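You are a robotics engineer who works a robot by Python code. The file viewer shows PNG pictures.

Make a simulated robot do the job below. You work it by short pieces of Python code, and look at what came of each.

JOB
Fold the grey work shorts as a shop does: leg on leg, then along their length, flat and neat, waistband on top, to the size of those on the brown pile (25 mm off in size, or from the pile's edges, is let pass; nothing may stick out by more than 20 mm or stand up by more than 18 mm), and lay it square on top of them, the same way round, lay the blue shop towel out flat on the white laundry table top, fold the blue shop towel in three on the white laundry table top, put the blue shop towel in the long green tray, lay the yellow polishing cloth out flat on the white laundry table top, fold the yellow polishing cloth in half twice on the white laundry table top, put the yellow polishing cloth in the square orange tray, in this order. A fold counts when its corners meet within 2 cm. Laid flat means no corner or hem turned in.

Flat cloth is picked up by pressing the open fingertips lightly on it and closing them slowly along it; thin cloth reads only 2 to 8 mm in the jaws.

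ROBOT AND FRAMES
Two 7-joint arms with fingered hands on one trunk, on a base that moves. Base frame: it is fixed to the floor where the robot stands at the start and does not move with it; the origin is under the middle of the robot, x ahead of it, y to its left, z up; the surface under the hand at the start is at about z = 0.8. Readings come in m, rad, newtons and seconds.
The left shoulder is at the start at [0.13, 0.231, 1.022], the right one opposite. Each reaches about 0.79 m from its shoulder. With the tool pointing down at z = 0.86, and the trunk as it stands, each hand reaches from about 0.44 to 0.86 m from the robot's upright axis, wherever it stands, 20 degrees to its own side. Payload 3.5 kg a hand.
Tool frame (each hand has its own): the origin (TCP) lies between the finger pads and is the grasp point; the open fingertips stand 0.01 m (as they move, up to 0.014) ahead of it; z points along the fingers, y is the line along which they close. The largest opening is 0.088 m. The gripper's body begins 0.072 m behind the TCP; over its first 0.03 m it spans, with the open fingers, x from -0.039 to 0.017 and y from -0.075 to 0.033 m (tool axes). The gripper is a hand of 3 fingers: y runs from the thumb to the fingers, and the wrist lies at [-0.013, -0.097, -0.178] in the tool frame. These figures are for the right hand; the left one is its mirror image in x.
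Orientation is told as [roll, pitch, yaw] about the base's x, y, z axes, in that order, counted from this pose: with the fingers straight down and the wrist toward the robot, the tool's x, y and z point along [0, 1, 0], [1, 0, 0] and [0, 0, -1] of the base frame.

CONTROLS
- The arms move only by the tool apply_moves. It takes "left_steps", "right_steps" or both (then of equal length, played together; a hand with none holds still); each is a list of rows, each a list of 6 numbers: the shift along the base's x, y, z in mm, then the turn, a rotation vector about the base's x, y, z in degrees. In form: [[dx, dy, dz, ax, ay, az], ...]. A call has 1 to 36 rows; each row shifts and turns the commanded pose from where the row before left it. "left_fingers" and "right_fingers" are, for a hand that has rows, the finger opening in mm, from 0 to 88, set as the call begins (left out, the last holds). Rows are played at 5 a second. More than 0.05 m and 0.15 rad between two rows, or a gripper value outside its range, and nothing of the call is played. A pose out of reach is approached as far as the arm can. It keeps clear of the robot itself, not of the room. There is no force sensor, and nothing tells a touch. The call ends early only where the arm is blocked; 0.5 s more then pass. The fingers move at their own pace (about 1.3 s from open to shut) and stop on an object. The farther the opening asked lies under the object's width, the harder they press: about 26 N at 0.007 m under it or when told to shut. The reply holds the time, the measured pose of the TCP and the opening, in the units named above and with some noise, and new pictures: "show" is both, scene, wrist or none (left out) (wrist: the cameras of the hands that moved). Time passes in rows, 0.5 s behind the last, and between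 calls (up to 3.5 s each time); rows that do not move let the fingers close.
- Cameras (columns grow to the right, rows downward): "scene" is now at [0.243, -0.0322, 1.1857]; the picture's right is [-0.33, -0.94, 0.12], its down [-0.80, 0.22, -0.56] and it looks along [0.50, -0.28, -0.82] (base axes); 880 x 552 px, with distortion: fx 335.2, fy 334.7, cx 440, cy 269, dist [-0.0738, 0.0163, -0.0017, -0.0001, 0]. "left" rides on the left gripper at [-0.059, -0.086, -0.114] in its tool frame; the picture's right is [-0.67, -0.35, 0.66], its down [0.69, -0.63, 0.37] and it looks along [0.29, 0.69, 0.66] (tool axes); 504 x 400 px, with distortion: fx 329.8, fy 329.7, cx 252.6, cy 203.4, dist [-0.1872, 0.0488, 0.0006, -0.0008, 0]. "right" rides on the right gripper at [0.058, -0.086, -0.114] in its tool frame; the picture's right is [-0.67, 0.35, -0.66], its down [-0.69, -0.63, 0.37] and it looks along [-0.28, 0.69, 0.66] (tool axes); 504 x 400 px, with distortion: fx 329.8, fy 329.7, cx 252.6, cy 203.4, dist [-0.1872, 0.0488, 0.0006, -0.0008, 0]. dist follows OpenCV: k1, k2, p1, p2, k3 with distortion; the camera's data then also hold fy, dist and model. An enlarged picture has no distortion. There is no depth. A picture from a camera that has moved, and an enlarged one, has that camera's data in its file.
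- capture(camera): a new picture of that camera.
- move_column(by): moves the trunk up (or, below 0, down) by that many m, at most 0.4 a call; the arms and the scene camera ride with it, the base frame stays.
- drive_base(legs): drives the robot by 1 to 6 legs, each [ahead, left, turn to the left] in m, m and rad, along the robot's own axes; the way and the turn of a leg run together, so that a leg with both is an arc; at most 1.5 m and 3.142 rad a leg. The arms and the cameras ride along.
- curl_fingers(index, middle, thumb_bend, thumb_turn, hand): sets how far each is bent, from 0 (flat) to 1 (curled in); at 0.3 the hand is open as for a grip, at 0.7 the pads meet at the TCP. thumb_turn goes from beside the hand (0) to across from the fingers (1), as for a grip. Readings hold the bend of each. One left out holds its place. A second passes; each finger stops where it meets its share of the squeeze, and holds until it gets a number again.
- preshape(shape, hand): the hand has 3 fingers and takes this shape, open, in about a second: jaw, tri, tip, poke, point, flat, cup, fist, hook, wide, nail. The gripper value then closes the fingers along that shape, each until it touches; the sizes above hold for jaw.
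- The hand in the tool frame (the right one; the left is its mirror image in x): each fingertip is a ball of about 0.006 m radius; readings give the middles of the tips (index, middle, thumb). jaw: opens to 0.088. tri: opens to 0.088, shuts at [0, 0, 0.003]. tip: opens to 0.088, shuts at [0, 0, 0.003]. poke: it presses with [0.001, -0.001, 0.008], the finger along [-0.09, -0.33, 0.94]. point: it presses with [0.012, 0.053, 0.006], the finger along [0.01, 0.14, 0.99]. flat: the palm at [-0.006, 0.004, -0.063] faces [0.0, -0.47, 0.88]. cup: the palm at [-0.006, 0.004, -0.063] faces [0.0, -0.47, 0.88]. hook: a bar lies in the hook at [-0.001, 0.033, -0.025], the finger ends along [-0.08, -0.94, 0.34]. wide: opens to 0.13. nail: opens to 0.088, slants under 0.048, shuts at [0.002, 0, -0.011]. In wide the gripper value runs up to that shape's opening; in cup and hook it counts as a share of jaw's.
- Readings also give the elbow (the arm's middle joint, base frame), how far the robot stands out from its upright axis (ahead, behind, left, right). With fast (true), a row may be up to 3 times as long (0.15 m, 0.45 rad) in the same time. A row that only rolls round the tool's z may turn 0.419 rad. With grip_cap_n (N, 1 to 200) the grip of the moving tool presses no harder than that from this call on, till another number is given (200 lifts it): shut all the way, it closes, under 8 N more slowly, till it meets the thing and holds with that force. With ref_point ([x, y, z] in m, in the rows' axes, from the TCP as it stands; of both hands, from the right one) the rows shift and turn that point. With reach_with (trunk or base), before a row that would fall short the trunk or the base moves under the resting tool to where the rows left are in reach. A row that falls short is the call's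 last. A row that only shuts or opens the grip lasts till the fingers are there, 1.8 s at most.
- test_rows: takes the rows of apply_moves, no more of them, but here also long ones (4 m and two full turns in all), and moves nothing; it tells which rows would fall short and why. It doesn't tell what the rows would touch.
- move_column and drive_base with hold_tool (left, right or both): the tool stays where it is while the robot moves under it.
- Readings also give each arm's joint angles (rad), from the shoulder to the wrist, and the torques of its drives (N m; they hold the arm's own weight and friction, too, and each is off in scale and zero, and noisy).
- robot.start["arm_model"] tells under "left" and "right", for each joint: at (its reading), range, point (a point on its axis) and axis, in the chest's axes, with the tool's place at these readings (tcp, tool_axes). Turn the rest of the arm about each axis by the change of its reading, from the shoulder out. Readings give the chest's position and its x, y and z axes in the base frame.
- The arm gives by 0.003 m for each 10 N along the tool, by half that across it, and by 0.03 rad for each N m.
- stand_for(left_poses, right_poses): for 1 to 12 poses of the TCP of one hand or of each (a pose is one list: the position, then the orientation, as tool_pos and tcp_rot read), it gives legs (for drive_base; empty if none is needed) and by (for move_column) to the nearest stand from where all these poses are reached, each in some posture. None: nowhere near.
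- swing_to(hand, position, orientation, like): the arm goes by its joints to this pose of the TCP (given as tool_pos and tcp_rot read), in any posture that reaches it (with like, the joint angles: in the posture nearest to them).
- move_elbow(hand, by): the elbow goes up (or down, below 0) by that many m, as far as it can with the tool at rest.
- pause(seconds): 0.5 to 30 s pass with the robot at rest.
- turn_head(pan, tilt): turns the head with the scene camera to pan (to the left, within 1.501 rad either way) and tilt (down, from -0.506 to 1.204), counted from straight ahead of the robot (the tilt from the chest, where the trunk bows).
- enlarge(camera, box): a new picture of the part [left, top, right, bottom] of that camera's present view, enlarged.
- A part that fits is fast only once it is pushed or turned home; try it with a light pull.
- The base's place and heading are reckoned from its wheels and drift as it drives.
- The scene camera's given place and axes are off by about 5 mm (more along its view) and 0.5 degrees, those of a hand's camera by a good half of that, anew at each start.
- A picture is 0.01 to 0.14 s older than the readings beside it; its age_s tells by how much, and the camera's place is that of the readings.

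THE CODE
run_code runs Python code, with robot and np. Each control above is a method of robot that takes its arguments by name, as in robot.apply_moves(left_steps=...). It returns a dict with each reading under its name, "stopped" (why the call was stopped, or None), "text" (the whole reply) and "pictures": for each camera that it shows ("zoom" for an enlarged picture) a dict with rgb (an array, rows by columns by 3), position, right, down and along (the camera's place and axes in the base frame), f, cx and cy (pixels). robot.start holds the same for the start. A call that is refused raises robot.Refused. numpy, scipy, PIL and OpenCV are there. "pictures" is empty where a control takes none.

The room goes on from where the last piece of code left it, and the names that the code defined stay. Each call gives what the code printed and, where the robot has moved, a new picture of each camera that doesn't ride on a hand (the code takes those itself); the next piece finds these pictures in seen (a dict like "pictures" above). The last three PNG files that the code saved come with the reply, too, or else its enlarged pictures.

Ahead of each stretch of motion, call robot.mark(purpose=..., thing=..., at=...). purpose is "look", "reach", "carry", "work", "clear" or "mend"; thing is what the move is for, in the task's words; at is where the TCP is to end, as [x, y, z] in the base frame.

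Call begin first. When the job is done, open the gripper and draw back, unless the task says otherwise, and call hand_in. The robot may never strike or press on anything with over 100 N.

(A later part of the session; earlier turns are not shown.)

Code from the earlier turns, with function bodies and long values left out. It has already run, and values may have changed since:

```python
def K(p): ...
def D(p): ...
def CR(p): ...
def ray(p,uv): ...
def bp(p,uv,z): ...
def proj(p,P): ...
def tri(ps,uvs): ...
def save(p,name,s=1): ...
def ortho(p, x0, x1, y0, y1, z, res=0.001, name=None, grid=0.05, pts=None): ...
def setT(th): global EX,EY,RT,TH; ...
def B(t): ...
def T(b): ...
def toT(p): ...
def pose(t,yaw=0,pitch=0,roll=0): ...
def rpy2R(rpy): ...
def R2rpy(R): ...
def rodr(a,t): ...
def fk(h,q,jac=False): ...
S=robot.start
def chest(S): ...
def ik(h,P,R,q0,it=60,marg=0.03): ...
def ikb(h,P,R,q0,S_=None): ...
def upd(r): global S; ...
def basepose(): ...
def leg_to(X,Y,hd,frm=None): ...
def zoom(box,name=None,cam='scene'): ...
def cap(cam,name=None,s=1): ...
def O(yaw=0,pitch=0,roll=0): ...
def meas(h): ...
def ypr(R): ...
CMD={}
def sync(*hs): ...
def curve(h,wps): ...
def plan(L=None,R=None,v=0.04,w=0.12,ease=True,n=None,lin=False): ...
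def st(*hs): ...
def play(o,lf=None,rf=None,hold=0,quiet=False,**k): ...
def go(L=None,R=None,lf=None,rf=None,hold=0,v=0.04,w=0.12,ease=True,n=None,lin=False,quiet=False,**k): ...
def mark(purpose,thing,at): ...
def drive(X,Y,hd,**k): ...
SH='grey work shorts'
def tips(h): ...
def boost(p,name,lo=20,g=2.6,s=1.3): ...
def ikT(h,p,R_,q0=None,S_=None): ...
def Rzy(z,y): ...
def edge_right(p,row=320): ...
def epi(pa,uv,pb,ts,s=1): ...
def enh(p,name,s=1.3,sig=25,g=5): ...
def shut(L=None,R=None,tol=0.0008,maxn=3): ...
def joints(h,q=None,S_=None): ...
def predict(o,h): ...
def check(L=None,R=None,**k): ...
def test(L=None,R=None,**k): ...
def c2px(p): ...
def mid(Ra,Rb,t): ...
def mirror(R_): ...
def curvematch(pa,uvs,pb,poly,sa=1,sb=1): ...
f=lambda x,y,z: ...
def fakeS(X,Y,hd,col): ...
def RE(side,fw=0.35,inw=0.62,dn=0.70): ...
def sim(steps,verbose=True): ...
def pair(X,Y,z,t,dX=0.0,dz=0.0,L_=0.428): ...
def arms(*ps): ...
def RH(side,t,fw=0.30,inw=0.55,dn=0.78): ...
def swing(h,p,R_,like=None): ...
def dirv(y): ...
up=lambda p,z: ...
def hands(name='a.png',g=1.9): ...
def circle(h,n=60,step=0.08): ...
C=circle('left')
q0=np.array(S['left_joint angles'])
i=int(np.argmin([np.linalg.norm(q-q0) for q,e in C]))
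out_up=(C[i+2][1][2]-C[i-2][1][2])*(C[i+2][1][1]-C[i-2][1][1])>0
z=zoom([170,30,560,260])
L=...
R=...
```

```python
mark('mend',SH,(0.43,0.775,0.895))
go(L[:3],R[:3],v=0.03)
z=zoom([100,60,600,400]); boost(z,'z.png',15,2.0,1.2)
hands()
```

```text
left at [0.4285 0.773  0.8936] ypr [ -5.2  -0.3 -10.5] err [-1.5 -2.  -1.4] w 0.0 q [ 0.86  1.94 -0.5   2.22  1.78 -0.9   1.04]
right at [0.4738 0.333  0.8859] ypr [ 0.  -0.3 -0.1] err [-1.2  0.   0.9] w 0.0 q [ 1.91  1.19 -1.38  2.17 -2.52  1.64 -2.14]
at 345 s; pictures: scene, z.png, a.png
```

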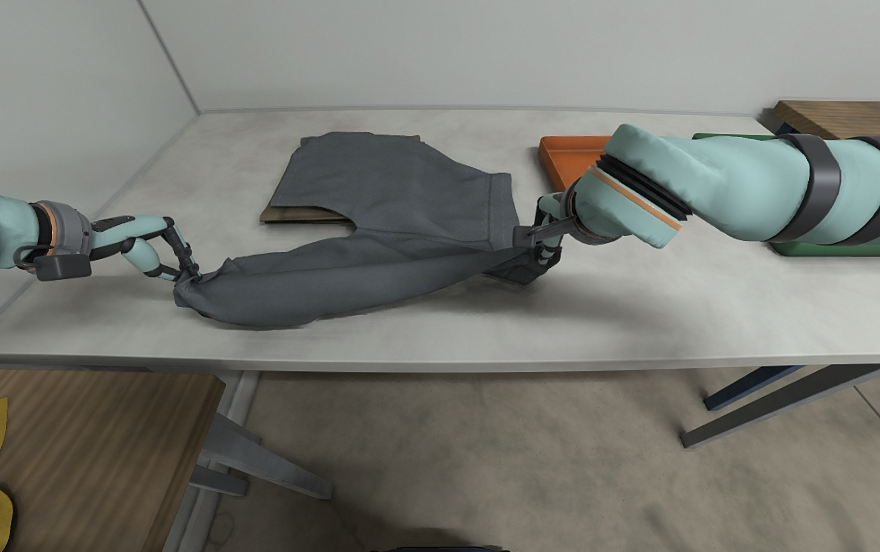

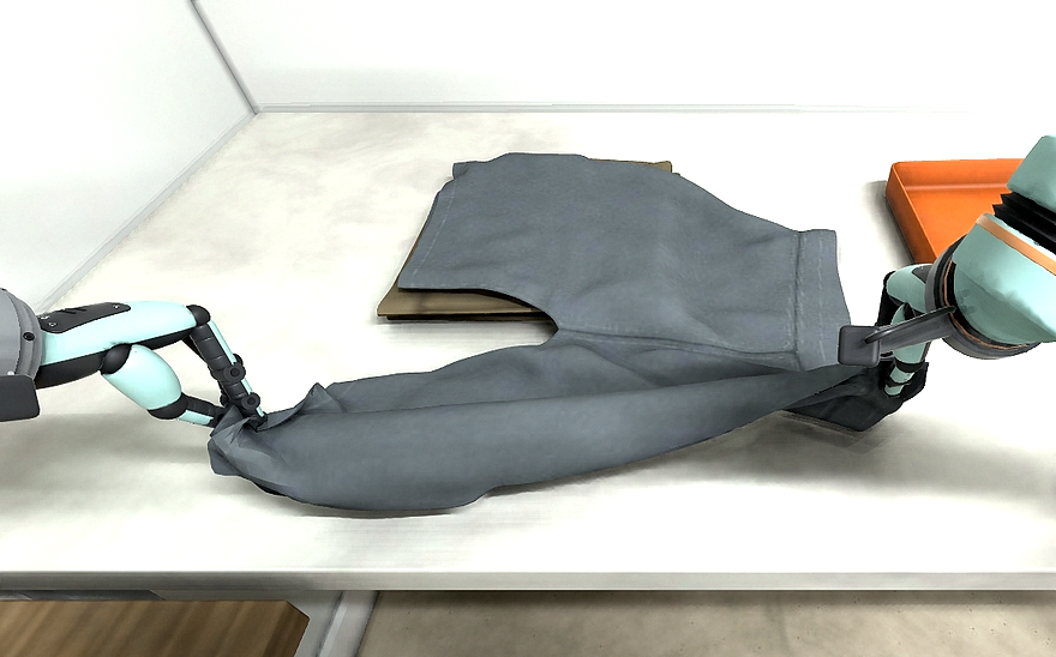

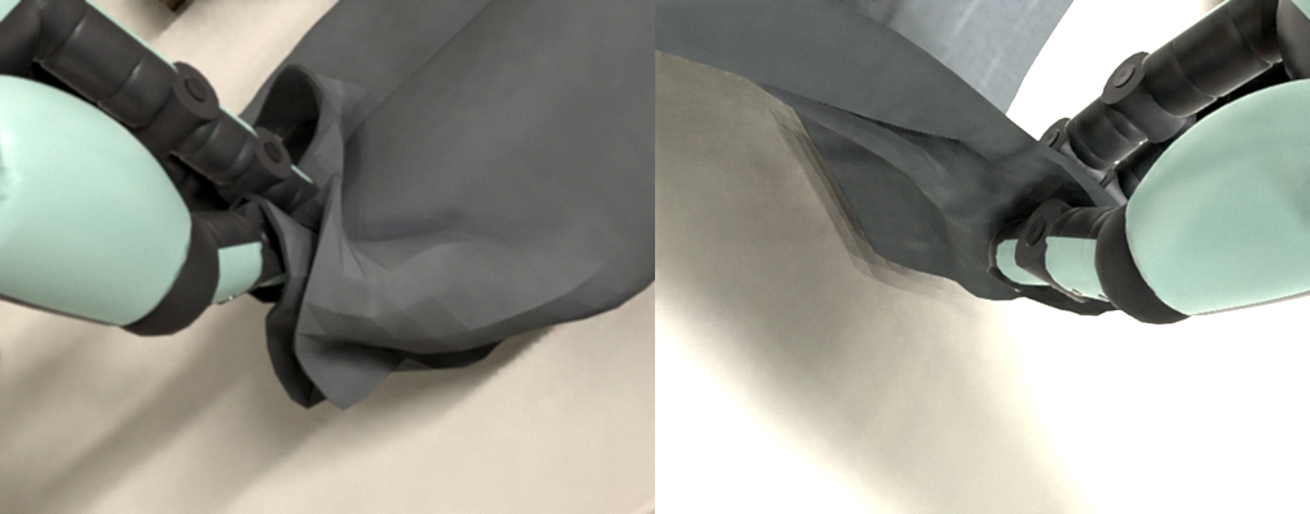

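```python
z=zoom([150,220,390,350]); boost(z,'z.png',15,2.2,1.3)
z2=zoom([360,200,600,330]); boost(z2,'z2.png',10,2.4,1.3)
l=cap('left');r=cap('right')
boost({'rgb':np.hstack([l['rgb'],r['rgb']])},'a.png',5,1.8,1.5)
```

```text
at 345 s; pictures: z.png, z2.png, a.png
```

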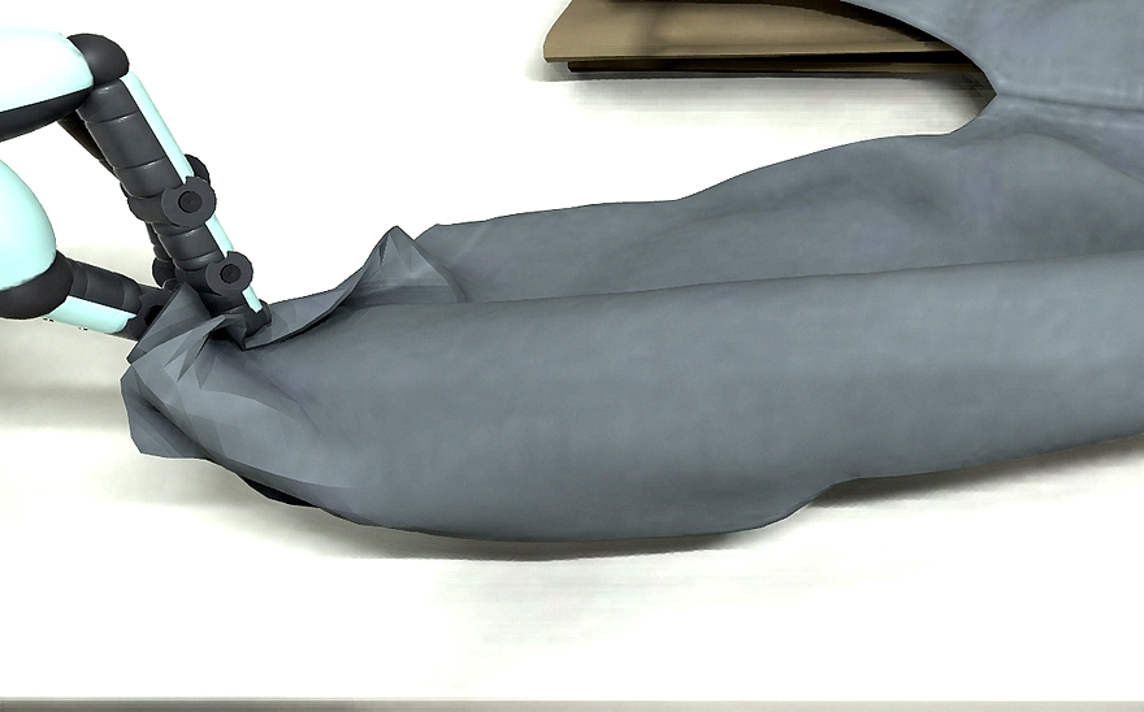

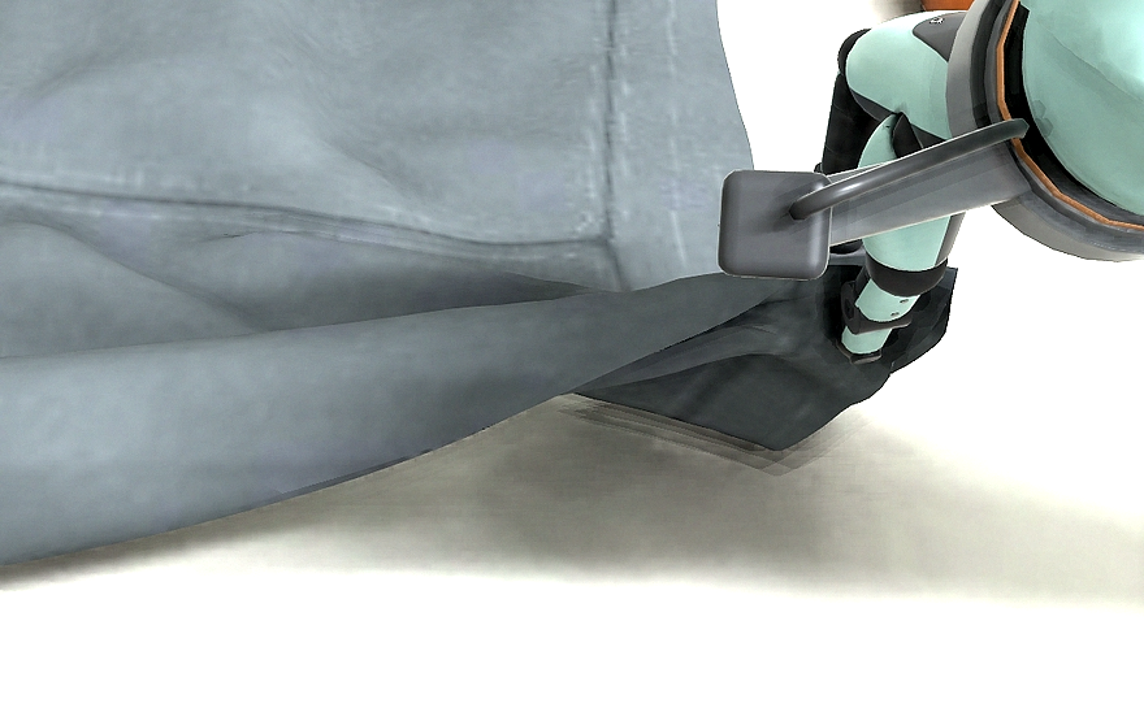

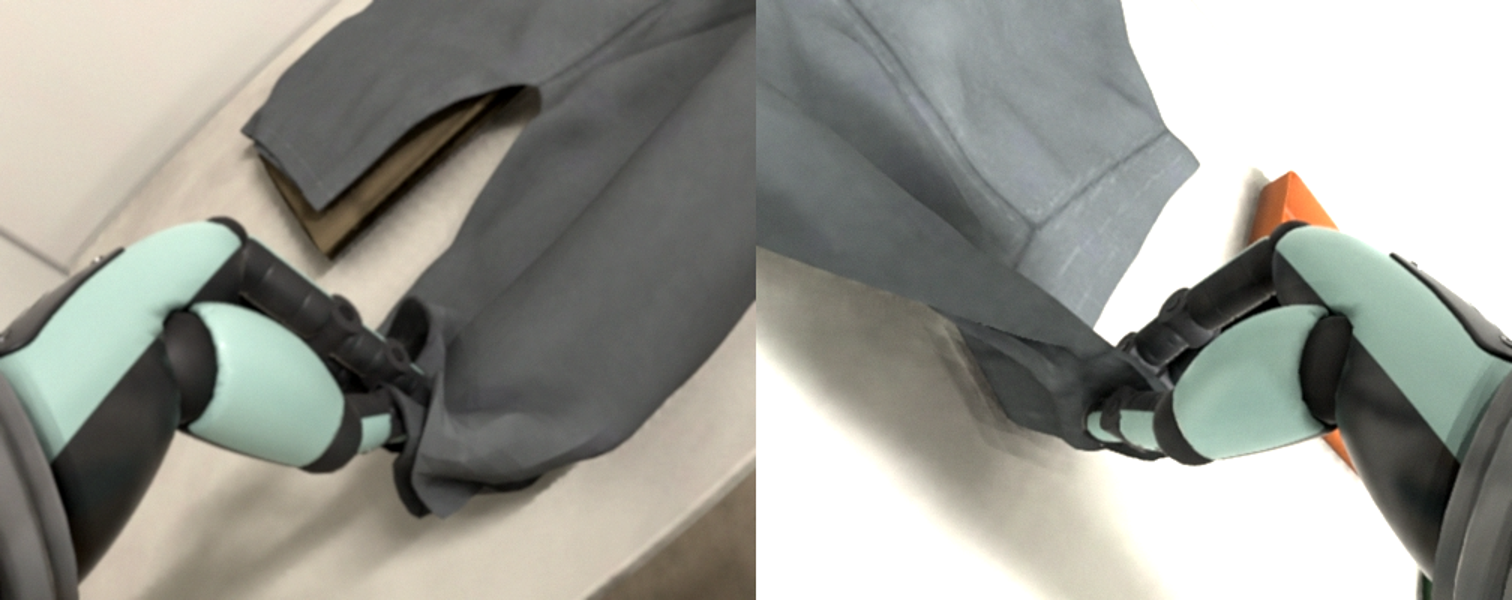

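```python
z=zoom([165,270,325,345]); boost(z,'z.png',25,3.2,1.3)
z2=zoom([240,200,480,380],None,'left'); boost(z2,'z2.png',25,2.8,1.5)
ps=cap('scene'); ortho(ps,0.33,0.98,0.2,0.95,0.81,0.001,'o.png')
```

```text
at 345 s; pictures: z.png, z2.png, o.png
```

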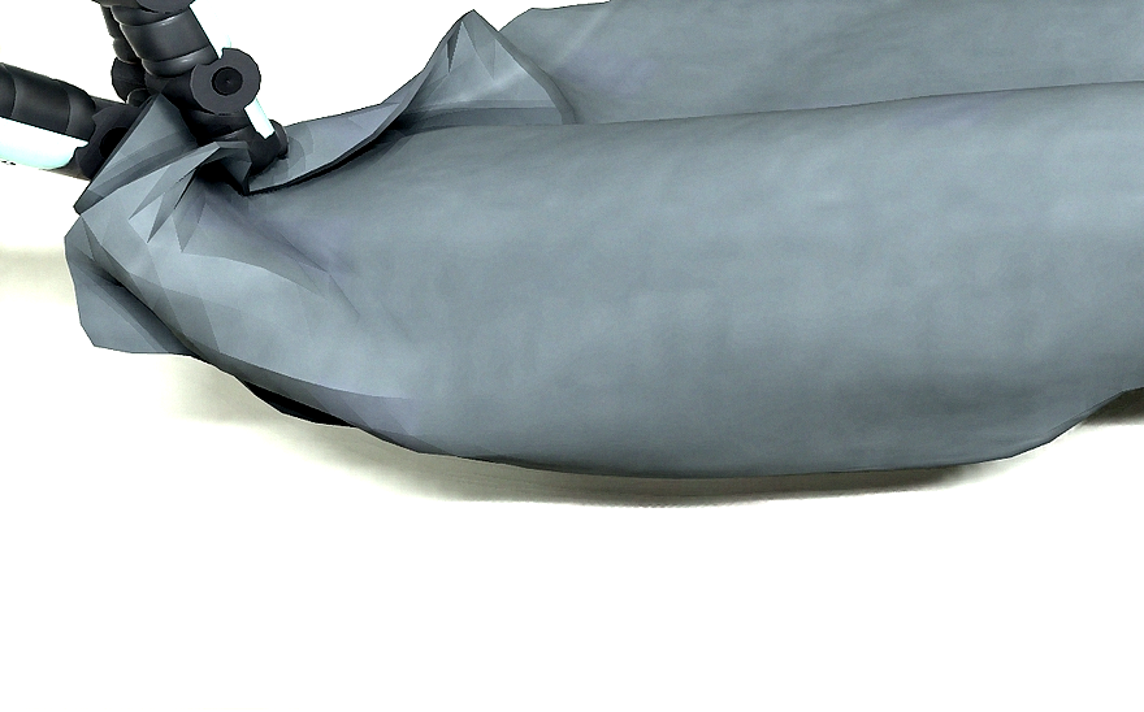

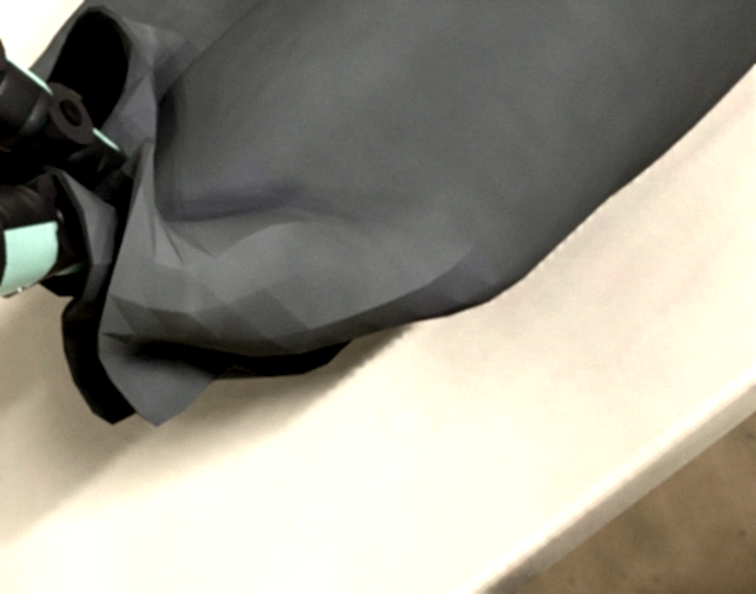

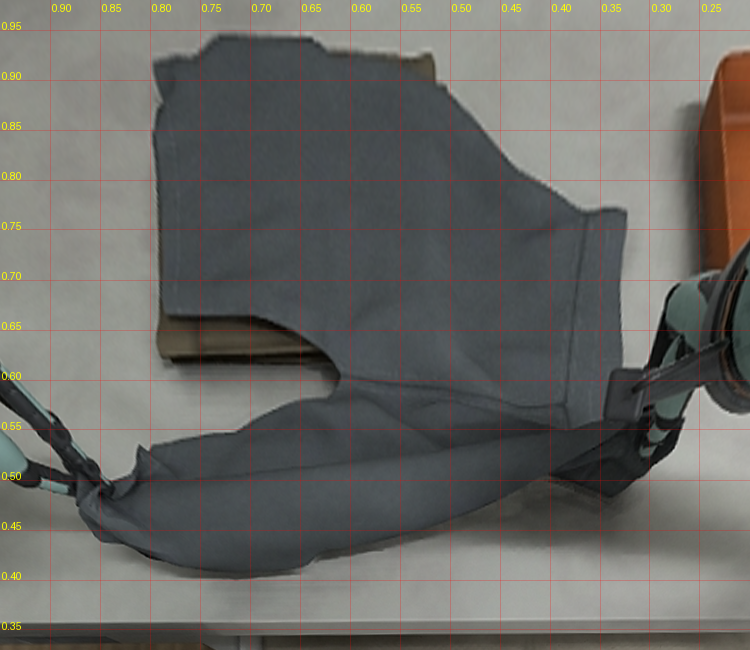

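```python
L=[((0.465,0.772,0.872),O(-5,0,-10)),((0.50,0.768,0.84),O(-5,0,-10))]
R=[((0.48,0.335,0.87),O(0,0,0)),((0.485,0.337,0.85),O(0,0,0))]
if check(L,R,v=0.02):
    mark('mend',SH,(0.50,0.768,0.84))
    go(L,R,v=0.02)
z=zoom([150,200,450,370]); boost(z,'z.png',15,2.2,1.3)
l=cap('left');r=cap('right')
boost({'rgb':np.hstack([l['rgb'],r['rgb']])},'a.png',5,1.8,1.5)
```

```text
left model ok True min elbow [0.169 0.979 1.005] min wrist z 0.97 q_end [ 0.96  1.5  -0.58  1.95  1.6  -1.16  1.06]
right model ok True min elbow [0.301 0.054 1.071] min wrist z 0.984 q_end [ 1.82  1.14 -1.41  2.1  -2.59  1.57 -2.11]
6 rows: every row is in reach
left at [0.4997 0.7679 0.8362] ypr [ -5.2  -0.2 -10.3] err [-0.3 -0.1 -3.8] w 0.0 q [ 0.94  1.53 -0.58  1.98  1.59 -1.12  1.06]
right at [0.485  0.3362 0.8506] ypr [ 0.  -0.3 -0. ] err [-0.  -0.8  0.6] w 0.0 q [ 1.84  1.15 -1.41  2.13 -2.6   1.58 -2.1 ]
at 347 s; pictures: scene, z.png, a.png
```

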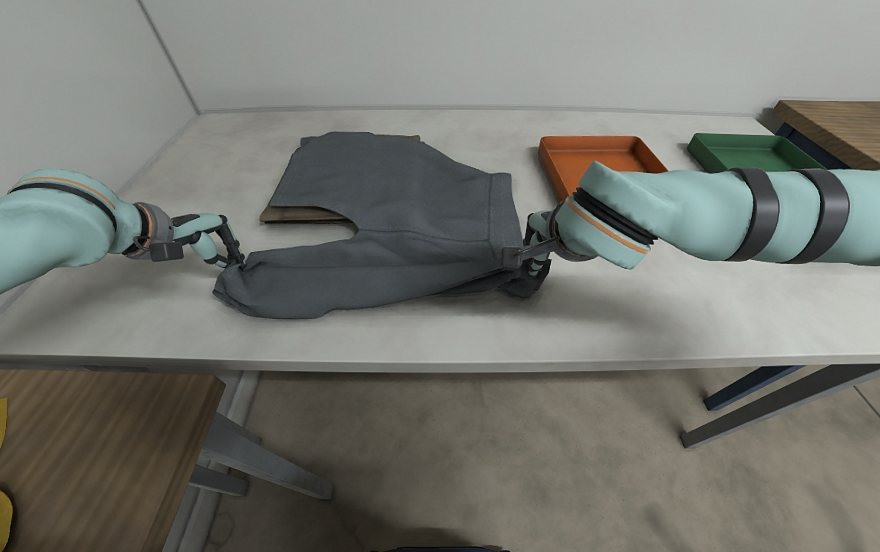

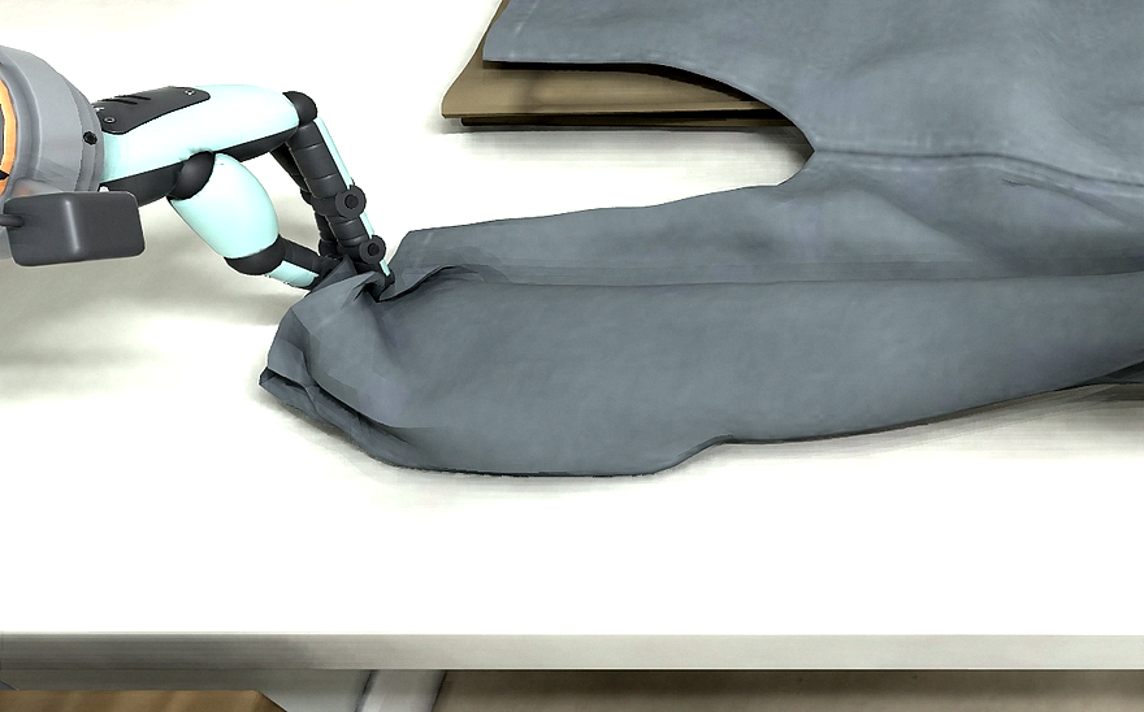

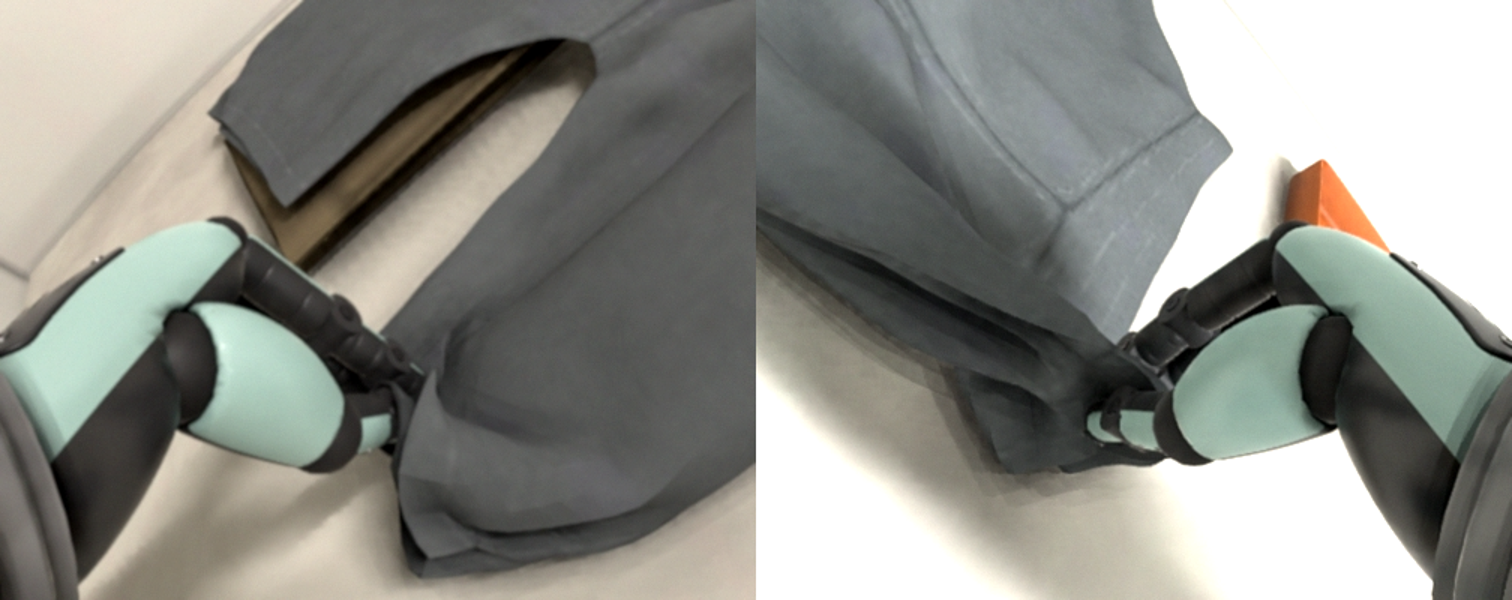

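```python
L=[((0.50,0.80,0.842),O(-5,0,-10)),((0.49,0.84,0.875),O(-3,0,-6))]
if check(L,None,v=0.03):
    mark('clear',SH,(0.49,0.84,0.875))
    go(L=[CMD['left']],lf=26,hold=2,quiet=True)
    go(L,v=0.025)
z=zoom([180,215,400,345]); boost(z,'z.png',15,2.4,1.3)
l=cap('left'); boost(l,'a.png',5,1.8,2)
ps=cap('scene'); ortho(ps,0.33,0.98,0.2,0.95,0.805,0.001,'o.png')
```

```text
left model ok True min elbow [0.168 0.979 1.007] min wrist z 0.97 q_end [ 0.9   1.7  -0.52  1.9   1.77 -1.09  0.87]
4 rows: every row is in reach
left at [0.4887 0.8391 0.8724] ypr [-3.   0.1 -6.1] err [-1.3 -0.9 -2.6] w 0.0265 q [ 0.87  1.74 -0.51  1.92  1.78 -1.06  0.86]
at 350 s; pictures: scene, z.png, a.png, o.png
```

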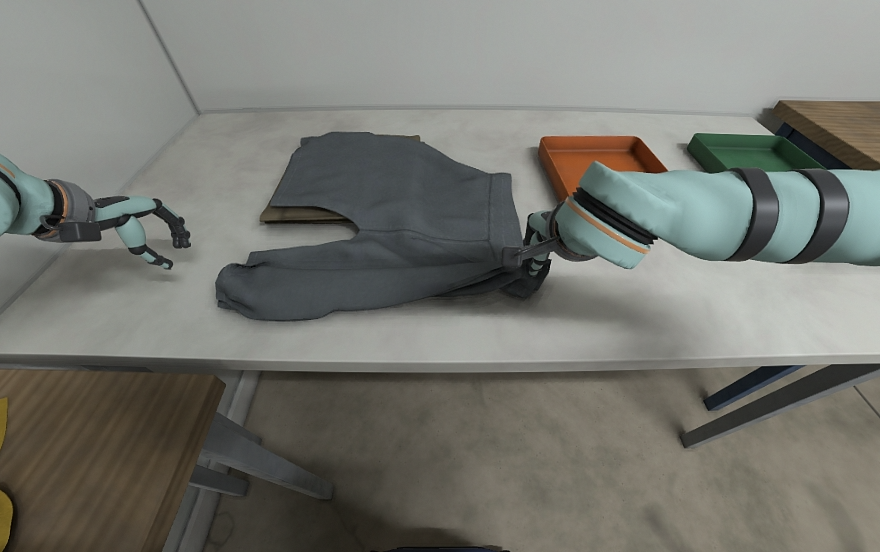

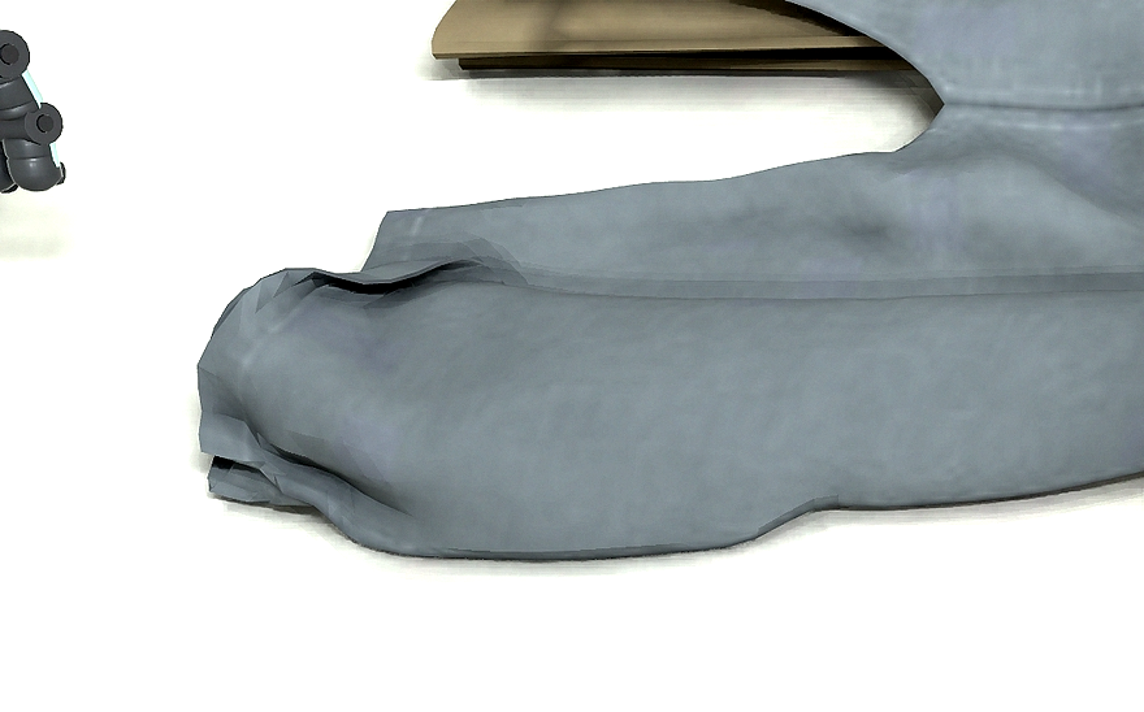

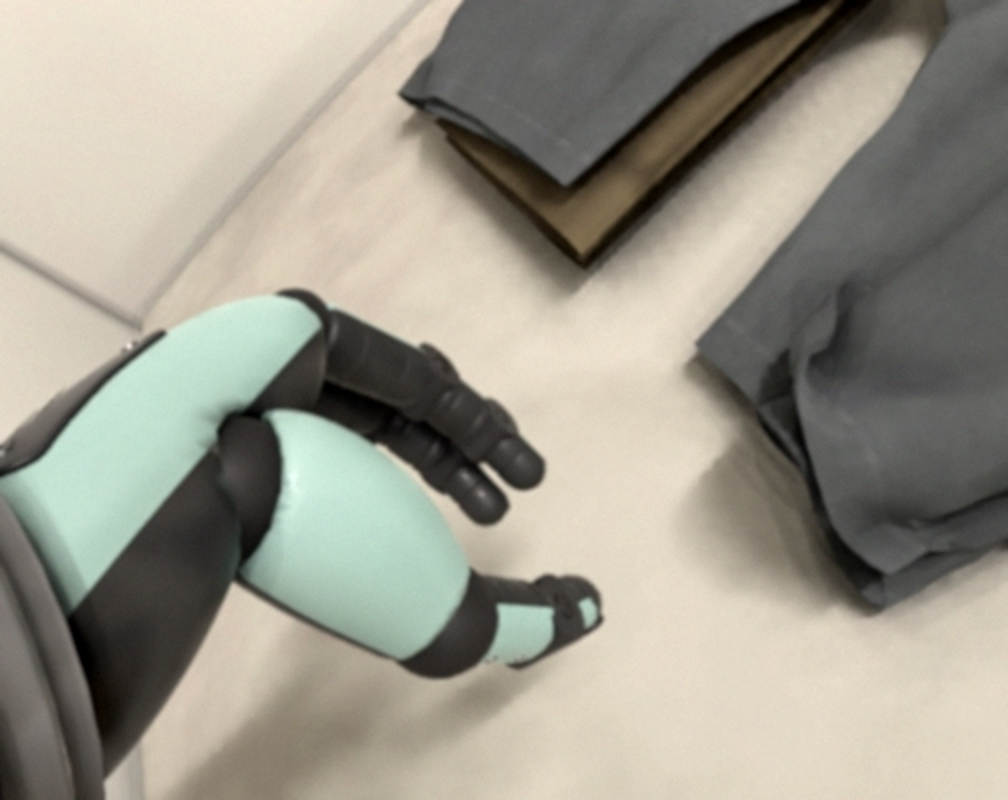

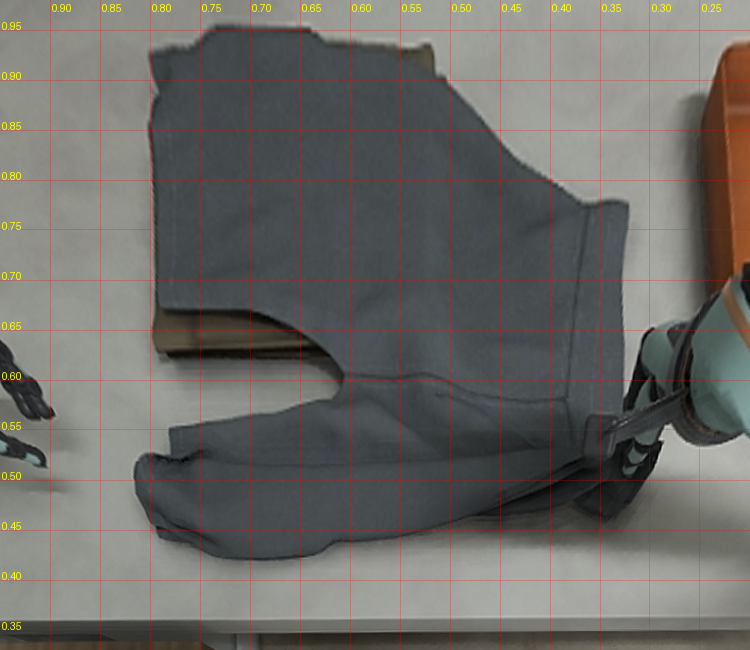

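```python
z=zoom([205,255,315,330]); boost(z,'z.png',20,2.8,1.2)
z2=zoom([364,190,504,330],None,'left'); boost(z2,'z2.png',15,2.4,1.5)
```

```text
at 350 s; pictures: z.png, z2.png
```

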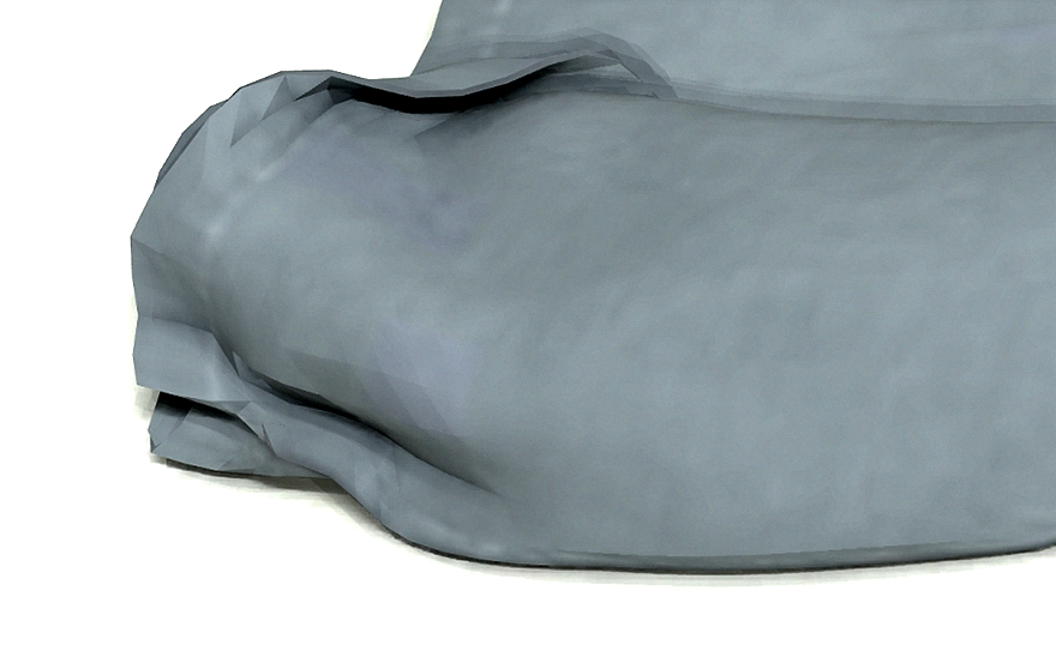

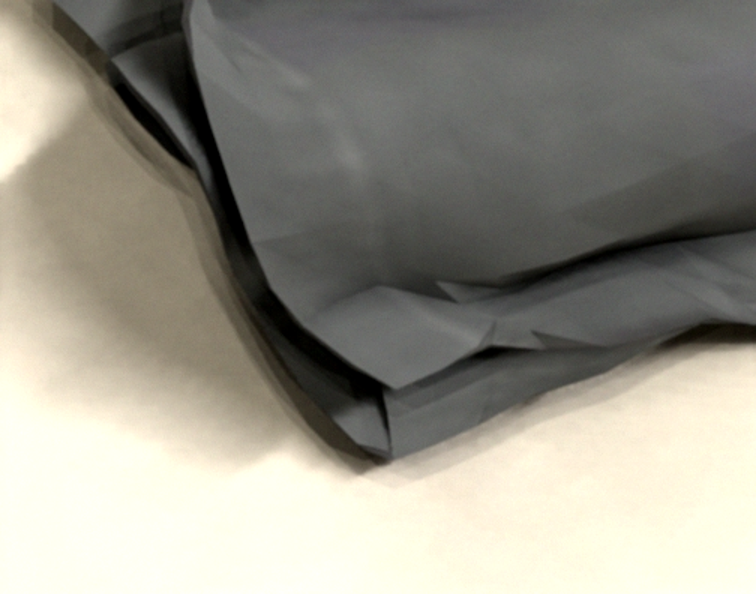

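```python
a=tri([z,z2],[np.array([151,452])/1.2,np.array([390,457])/1.5]);print(a)
a=tri([z,z2],[np.array([137,385])/1.2,np.array([397,387])/1.5]);print(a)
a=tri([z,z2],[np.array([131,237])/1.2,np.array([252,243])/1.5]);print(a)
for uv in [(151,452),(240,474),(330,480),(390,532),(480,560),(700,570)]:
    print(uv,bp(z,np.array(uv)/1.2,0.805).round(3))
pl=cap('left');ps=cap('scene')
zz=zoom([255,120,335,170]); boost(zz,'z.png',15,2.4,1.2)
zl=zoom([180,0,320,140],None,'left'); boost(zl,'z2.png',15,2.0,1.5)
tips('left')
```

```text
(array([0.4427, 0.7906, 0.8042]), [2.1064716650710067, 2.163336341647551])
(array([0.4444, 0.7848, 0.8213]), [1.6972618281434426, 1.8374658841051437])
(array([0.4624, 0.7855, 0.8375]), [0.8195350420836958, 0.8778444472118742])
(151, 452) [0.442 0.79  0.805]
(240, 474) [0.438 0.773 0.805]
(330, 480) [0.436 0.758 0.805]
(390, 532) [0.426 0.744 0.805]
(480, 560) [0.421 0.727 0.805]
(700, 570) [0.42  0.691 0.805]
at 350 s; pictures: z.png, z2.png
```

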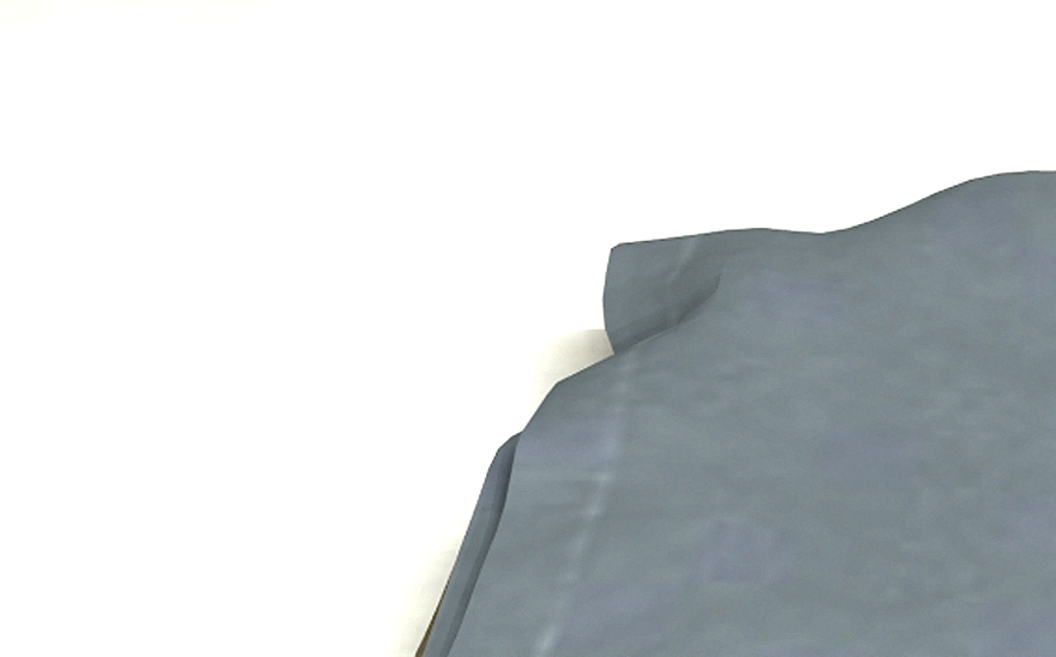

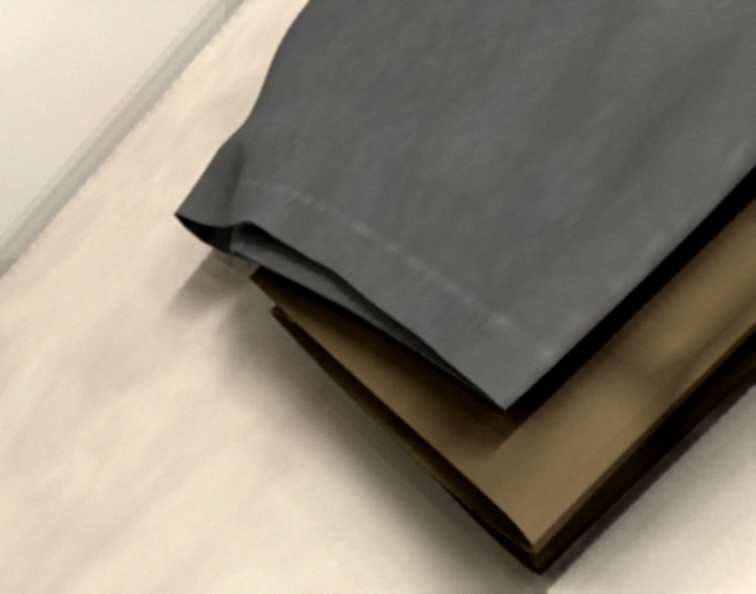

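```python
print('H1',tri([zz,zl],[np.array([615,245])/1.2,np.array([177,215])/1.5]))
L=[((0.452,0.795,0.87),O(-3,-2,-2)),((0.444,0.772,0.845),O(-3,-3,0)),((0.444,0.771,0.809),O(-3,-3,0))]
if check(L,None,v=[0.03,0.02,0.012]):
    mark('reach',SH,(0.444,0.771,0.809))
    go(L,lf=42,v=[0.03,0.02,0.012])
z=zoom([170,230,330,345]); boost(z,'z.png',20,2.4,1.2)
z2=zoom([180,170,400,370],None,'left'); boost(z2,'z2.png',15,2.2,1.5)
print(tips('left'))
```

```text
H1 (array([0.8851, 0.7816, 0.825 ]), [8.72585805649057, 3.2459464454889777])
left model ok True min elbow [0.138 0.99  1.022] min wrist z 0.939 q_end [ 0.81  1.62 -0.6   2.25  1.26 -1.19  1.37]
8 rows: every row is in reach
left at [0.442  0.7718 0.8116] ypr [-2.8 -3.5  0.1] err [-2.   0.8  2.6] w 0.0411 q [ 0.79  1.65 -0.58  2.27  1.25 -1.16  1.39]
[[0.4686 0.7657 0.8104]
 [0.4693 0.7796 0.8098]
 [0.4143 0.7735 0.8075]]
at 352 s; pictures: scene, z.png, z2.png
```

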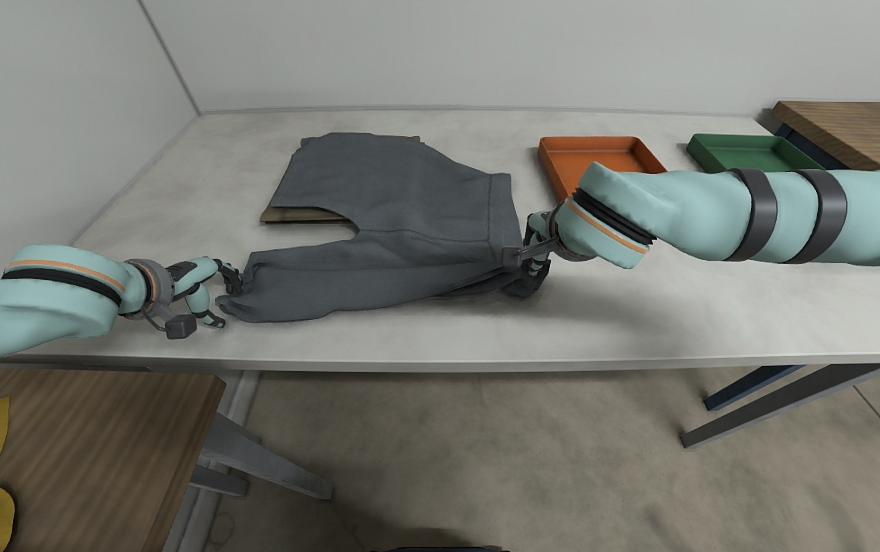

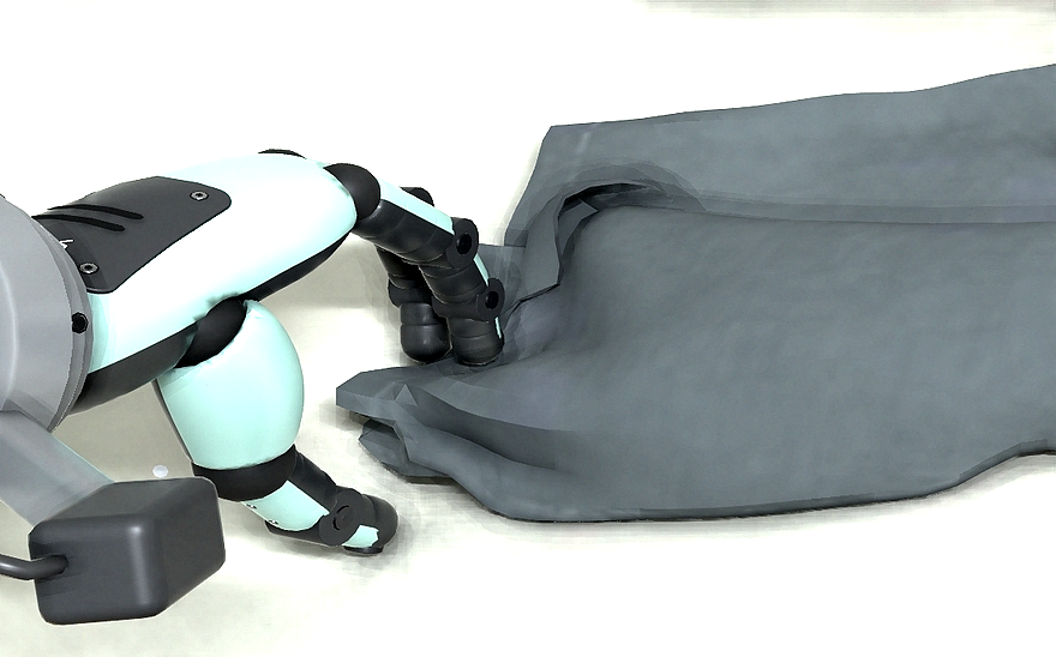

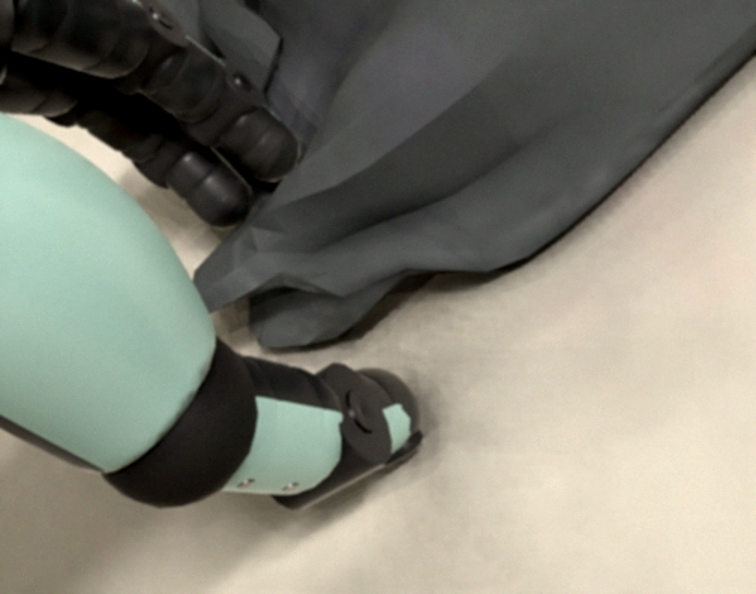

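```python
shut(L=1)
z=zoom([170,230,330,345]); boost(z,'z.png',20,2.4,1.2)
z2=zoom([180,170,400,370],None,'left'); boost(z2,'z2.png',15,2.2,1.5)
```

```text
left at [0.4439 0.7727 0.8121] ypr [-2.8 -3.7  0.1] err [-0.1  1.7  3.1] w 0.0019 q [ 0.79  1.65 -0.57  2.27  1.25 -1.16  1.39]
[[[-0.0098, 0.0135, 0.002], [0.0092, 0.0105, 0.0029], [-0.0009, -0.0012, 0.0031]]]
at 355 s; pictures: scene, z.png, z2.png
```

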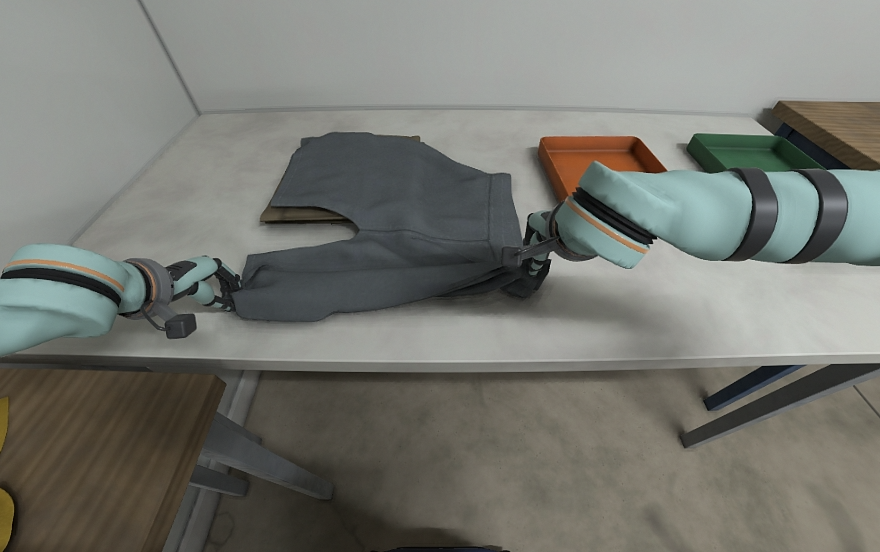

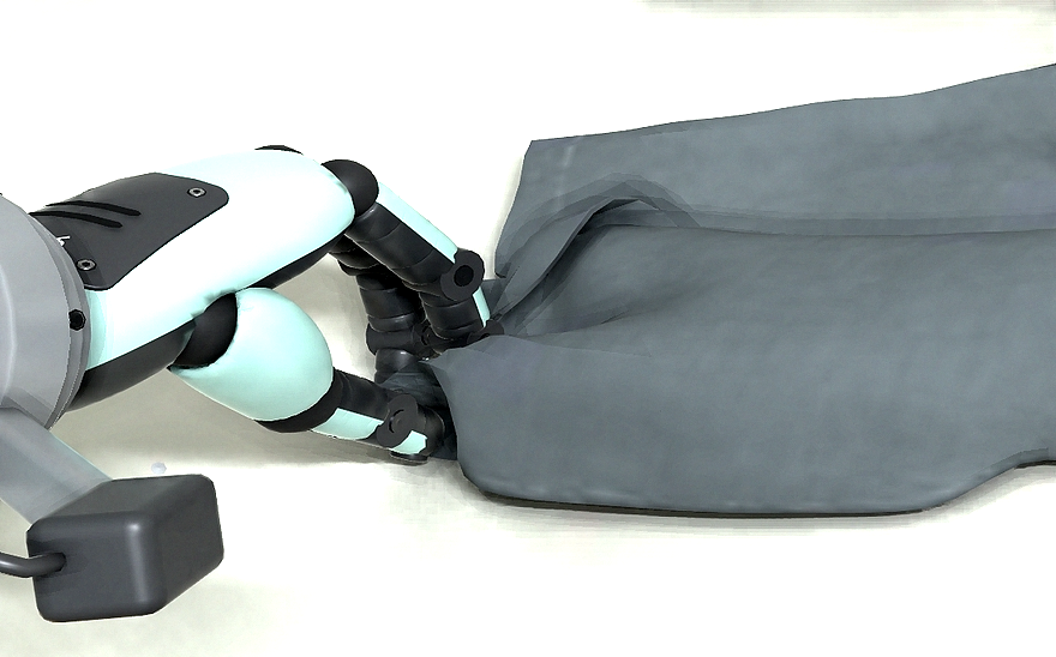

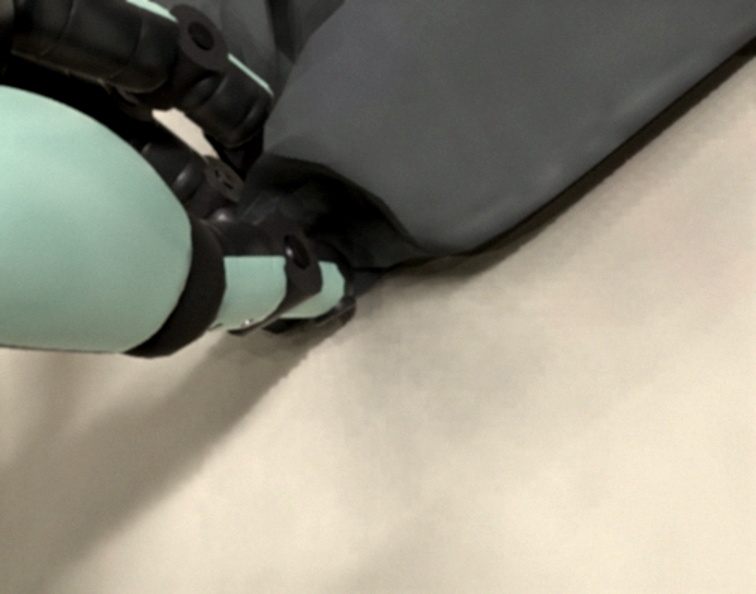

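```python
L1=[((0.445,0.775,0.88),O(-4,-4,0)),((0.47,0.778,0.98),O(-7,-8,-6)),((0.525,0.778,1.055),O(-10,-12,-12))]
R1=[((0.47,0.336,0.875),O(0,0,0)),((0.475,0.336,0.915),O(0,0,0)),((0.495,0.336,0.945),O(0,0,0))]
L2=[((0.76,0.778,1.02),O(-10,-15,-10)),((0.84,0.776,0.93),O(-10,-17,-5)),((0.875,0.772,0.85),O(-10,-18,0))]
R2=[((0.69,0.338,0.92),O(0,-2,0)),((0.735,0.341,0.87),O(0,-4,0)),((0.755,0.343,0.825),O(0,-4,0))]
sim([('arms',L1,R1),('base',0.10,0.459,0.4),('arms',L2,R2)])
print(check(L1,R1,v=0.03))
```

```text
left True elbow [0.137 0.99  1.021] wristz 0.939 Ymax 0.99 [ 1.33  1.53 -0.42  1.73  2.01 -1.44  0.88]
  right True elbow [0.301 0.054 1.071] wristz 0.984 Ymax 0.32 [ 2.01  1.18 -1.34  2.01 -2.39  1.67 -2.3 ]
base [array([0.691, 0.778, 1.055]), array([0.661, 0.336, 0.945])]
  left True elbow [0.457 0.878 0.942] wristz 0.958 Ymax 0.97 [ 1.28  0.97 -0.59  1.18  1.26 -0.97  0.47]
  right True elbow [0.5   0.087 1.04 ] wristz 0.954 Ymax 0.33 [ 1.76  0.97 -1.41  1.72 -2.61  1.38 -2.19]
left model ok True min elbow [0.137 0.99  1.021] min wrist z 0.939 q_end [ 1.33  1.53 -0.42  1.73  2.01 -1.44  0.88]
right model ok True min elbow [0.301 0.054 1.071] min wrist z 0.984 q_end [ 2.01  1.18 -1.34  2.01 -2.39  1.67 -2.3 ]
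10 rows: every row is in reach
True
at 355 s; pictures: scene
```

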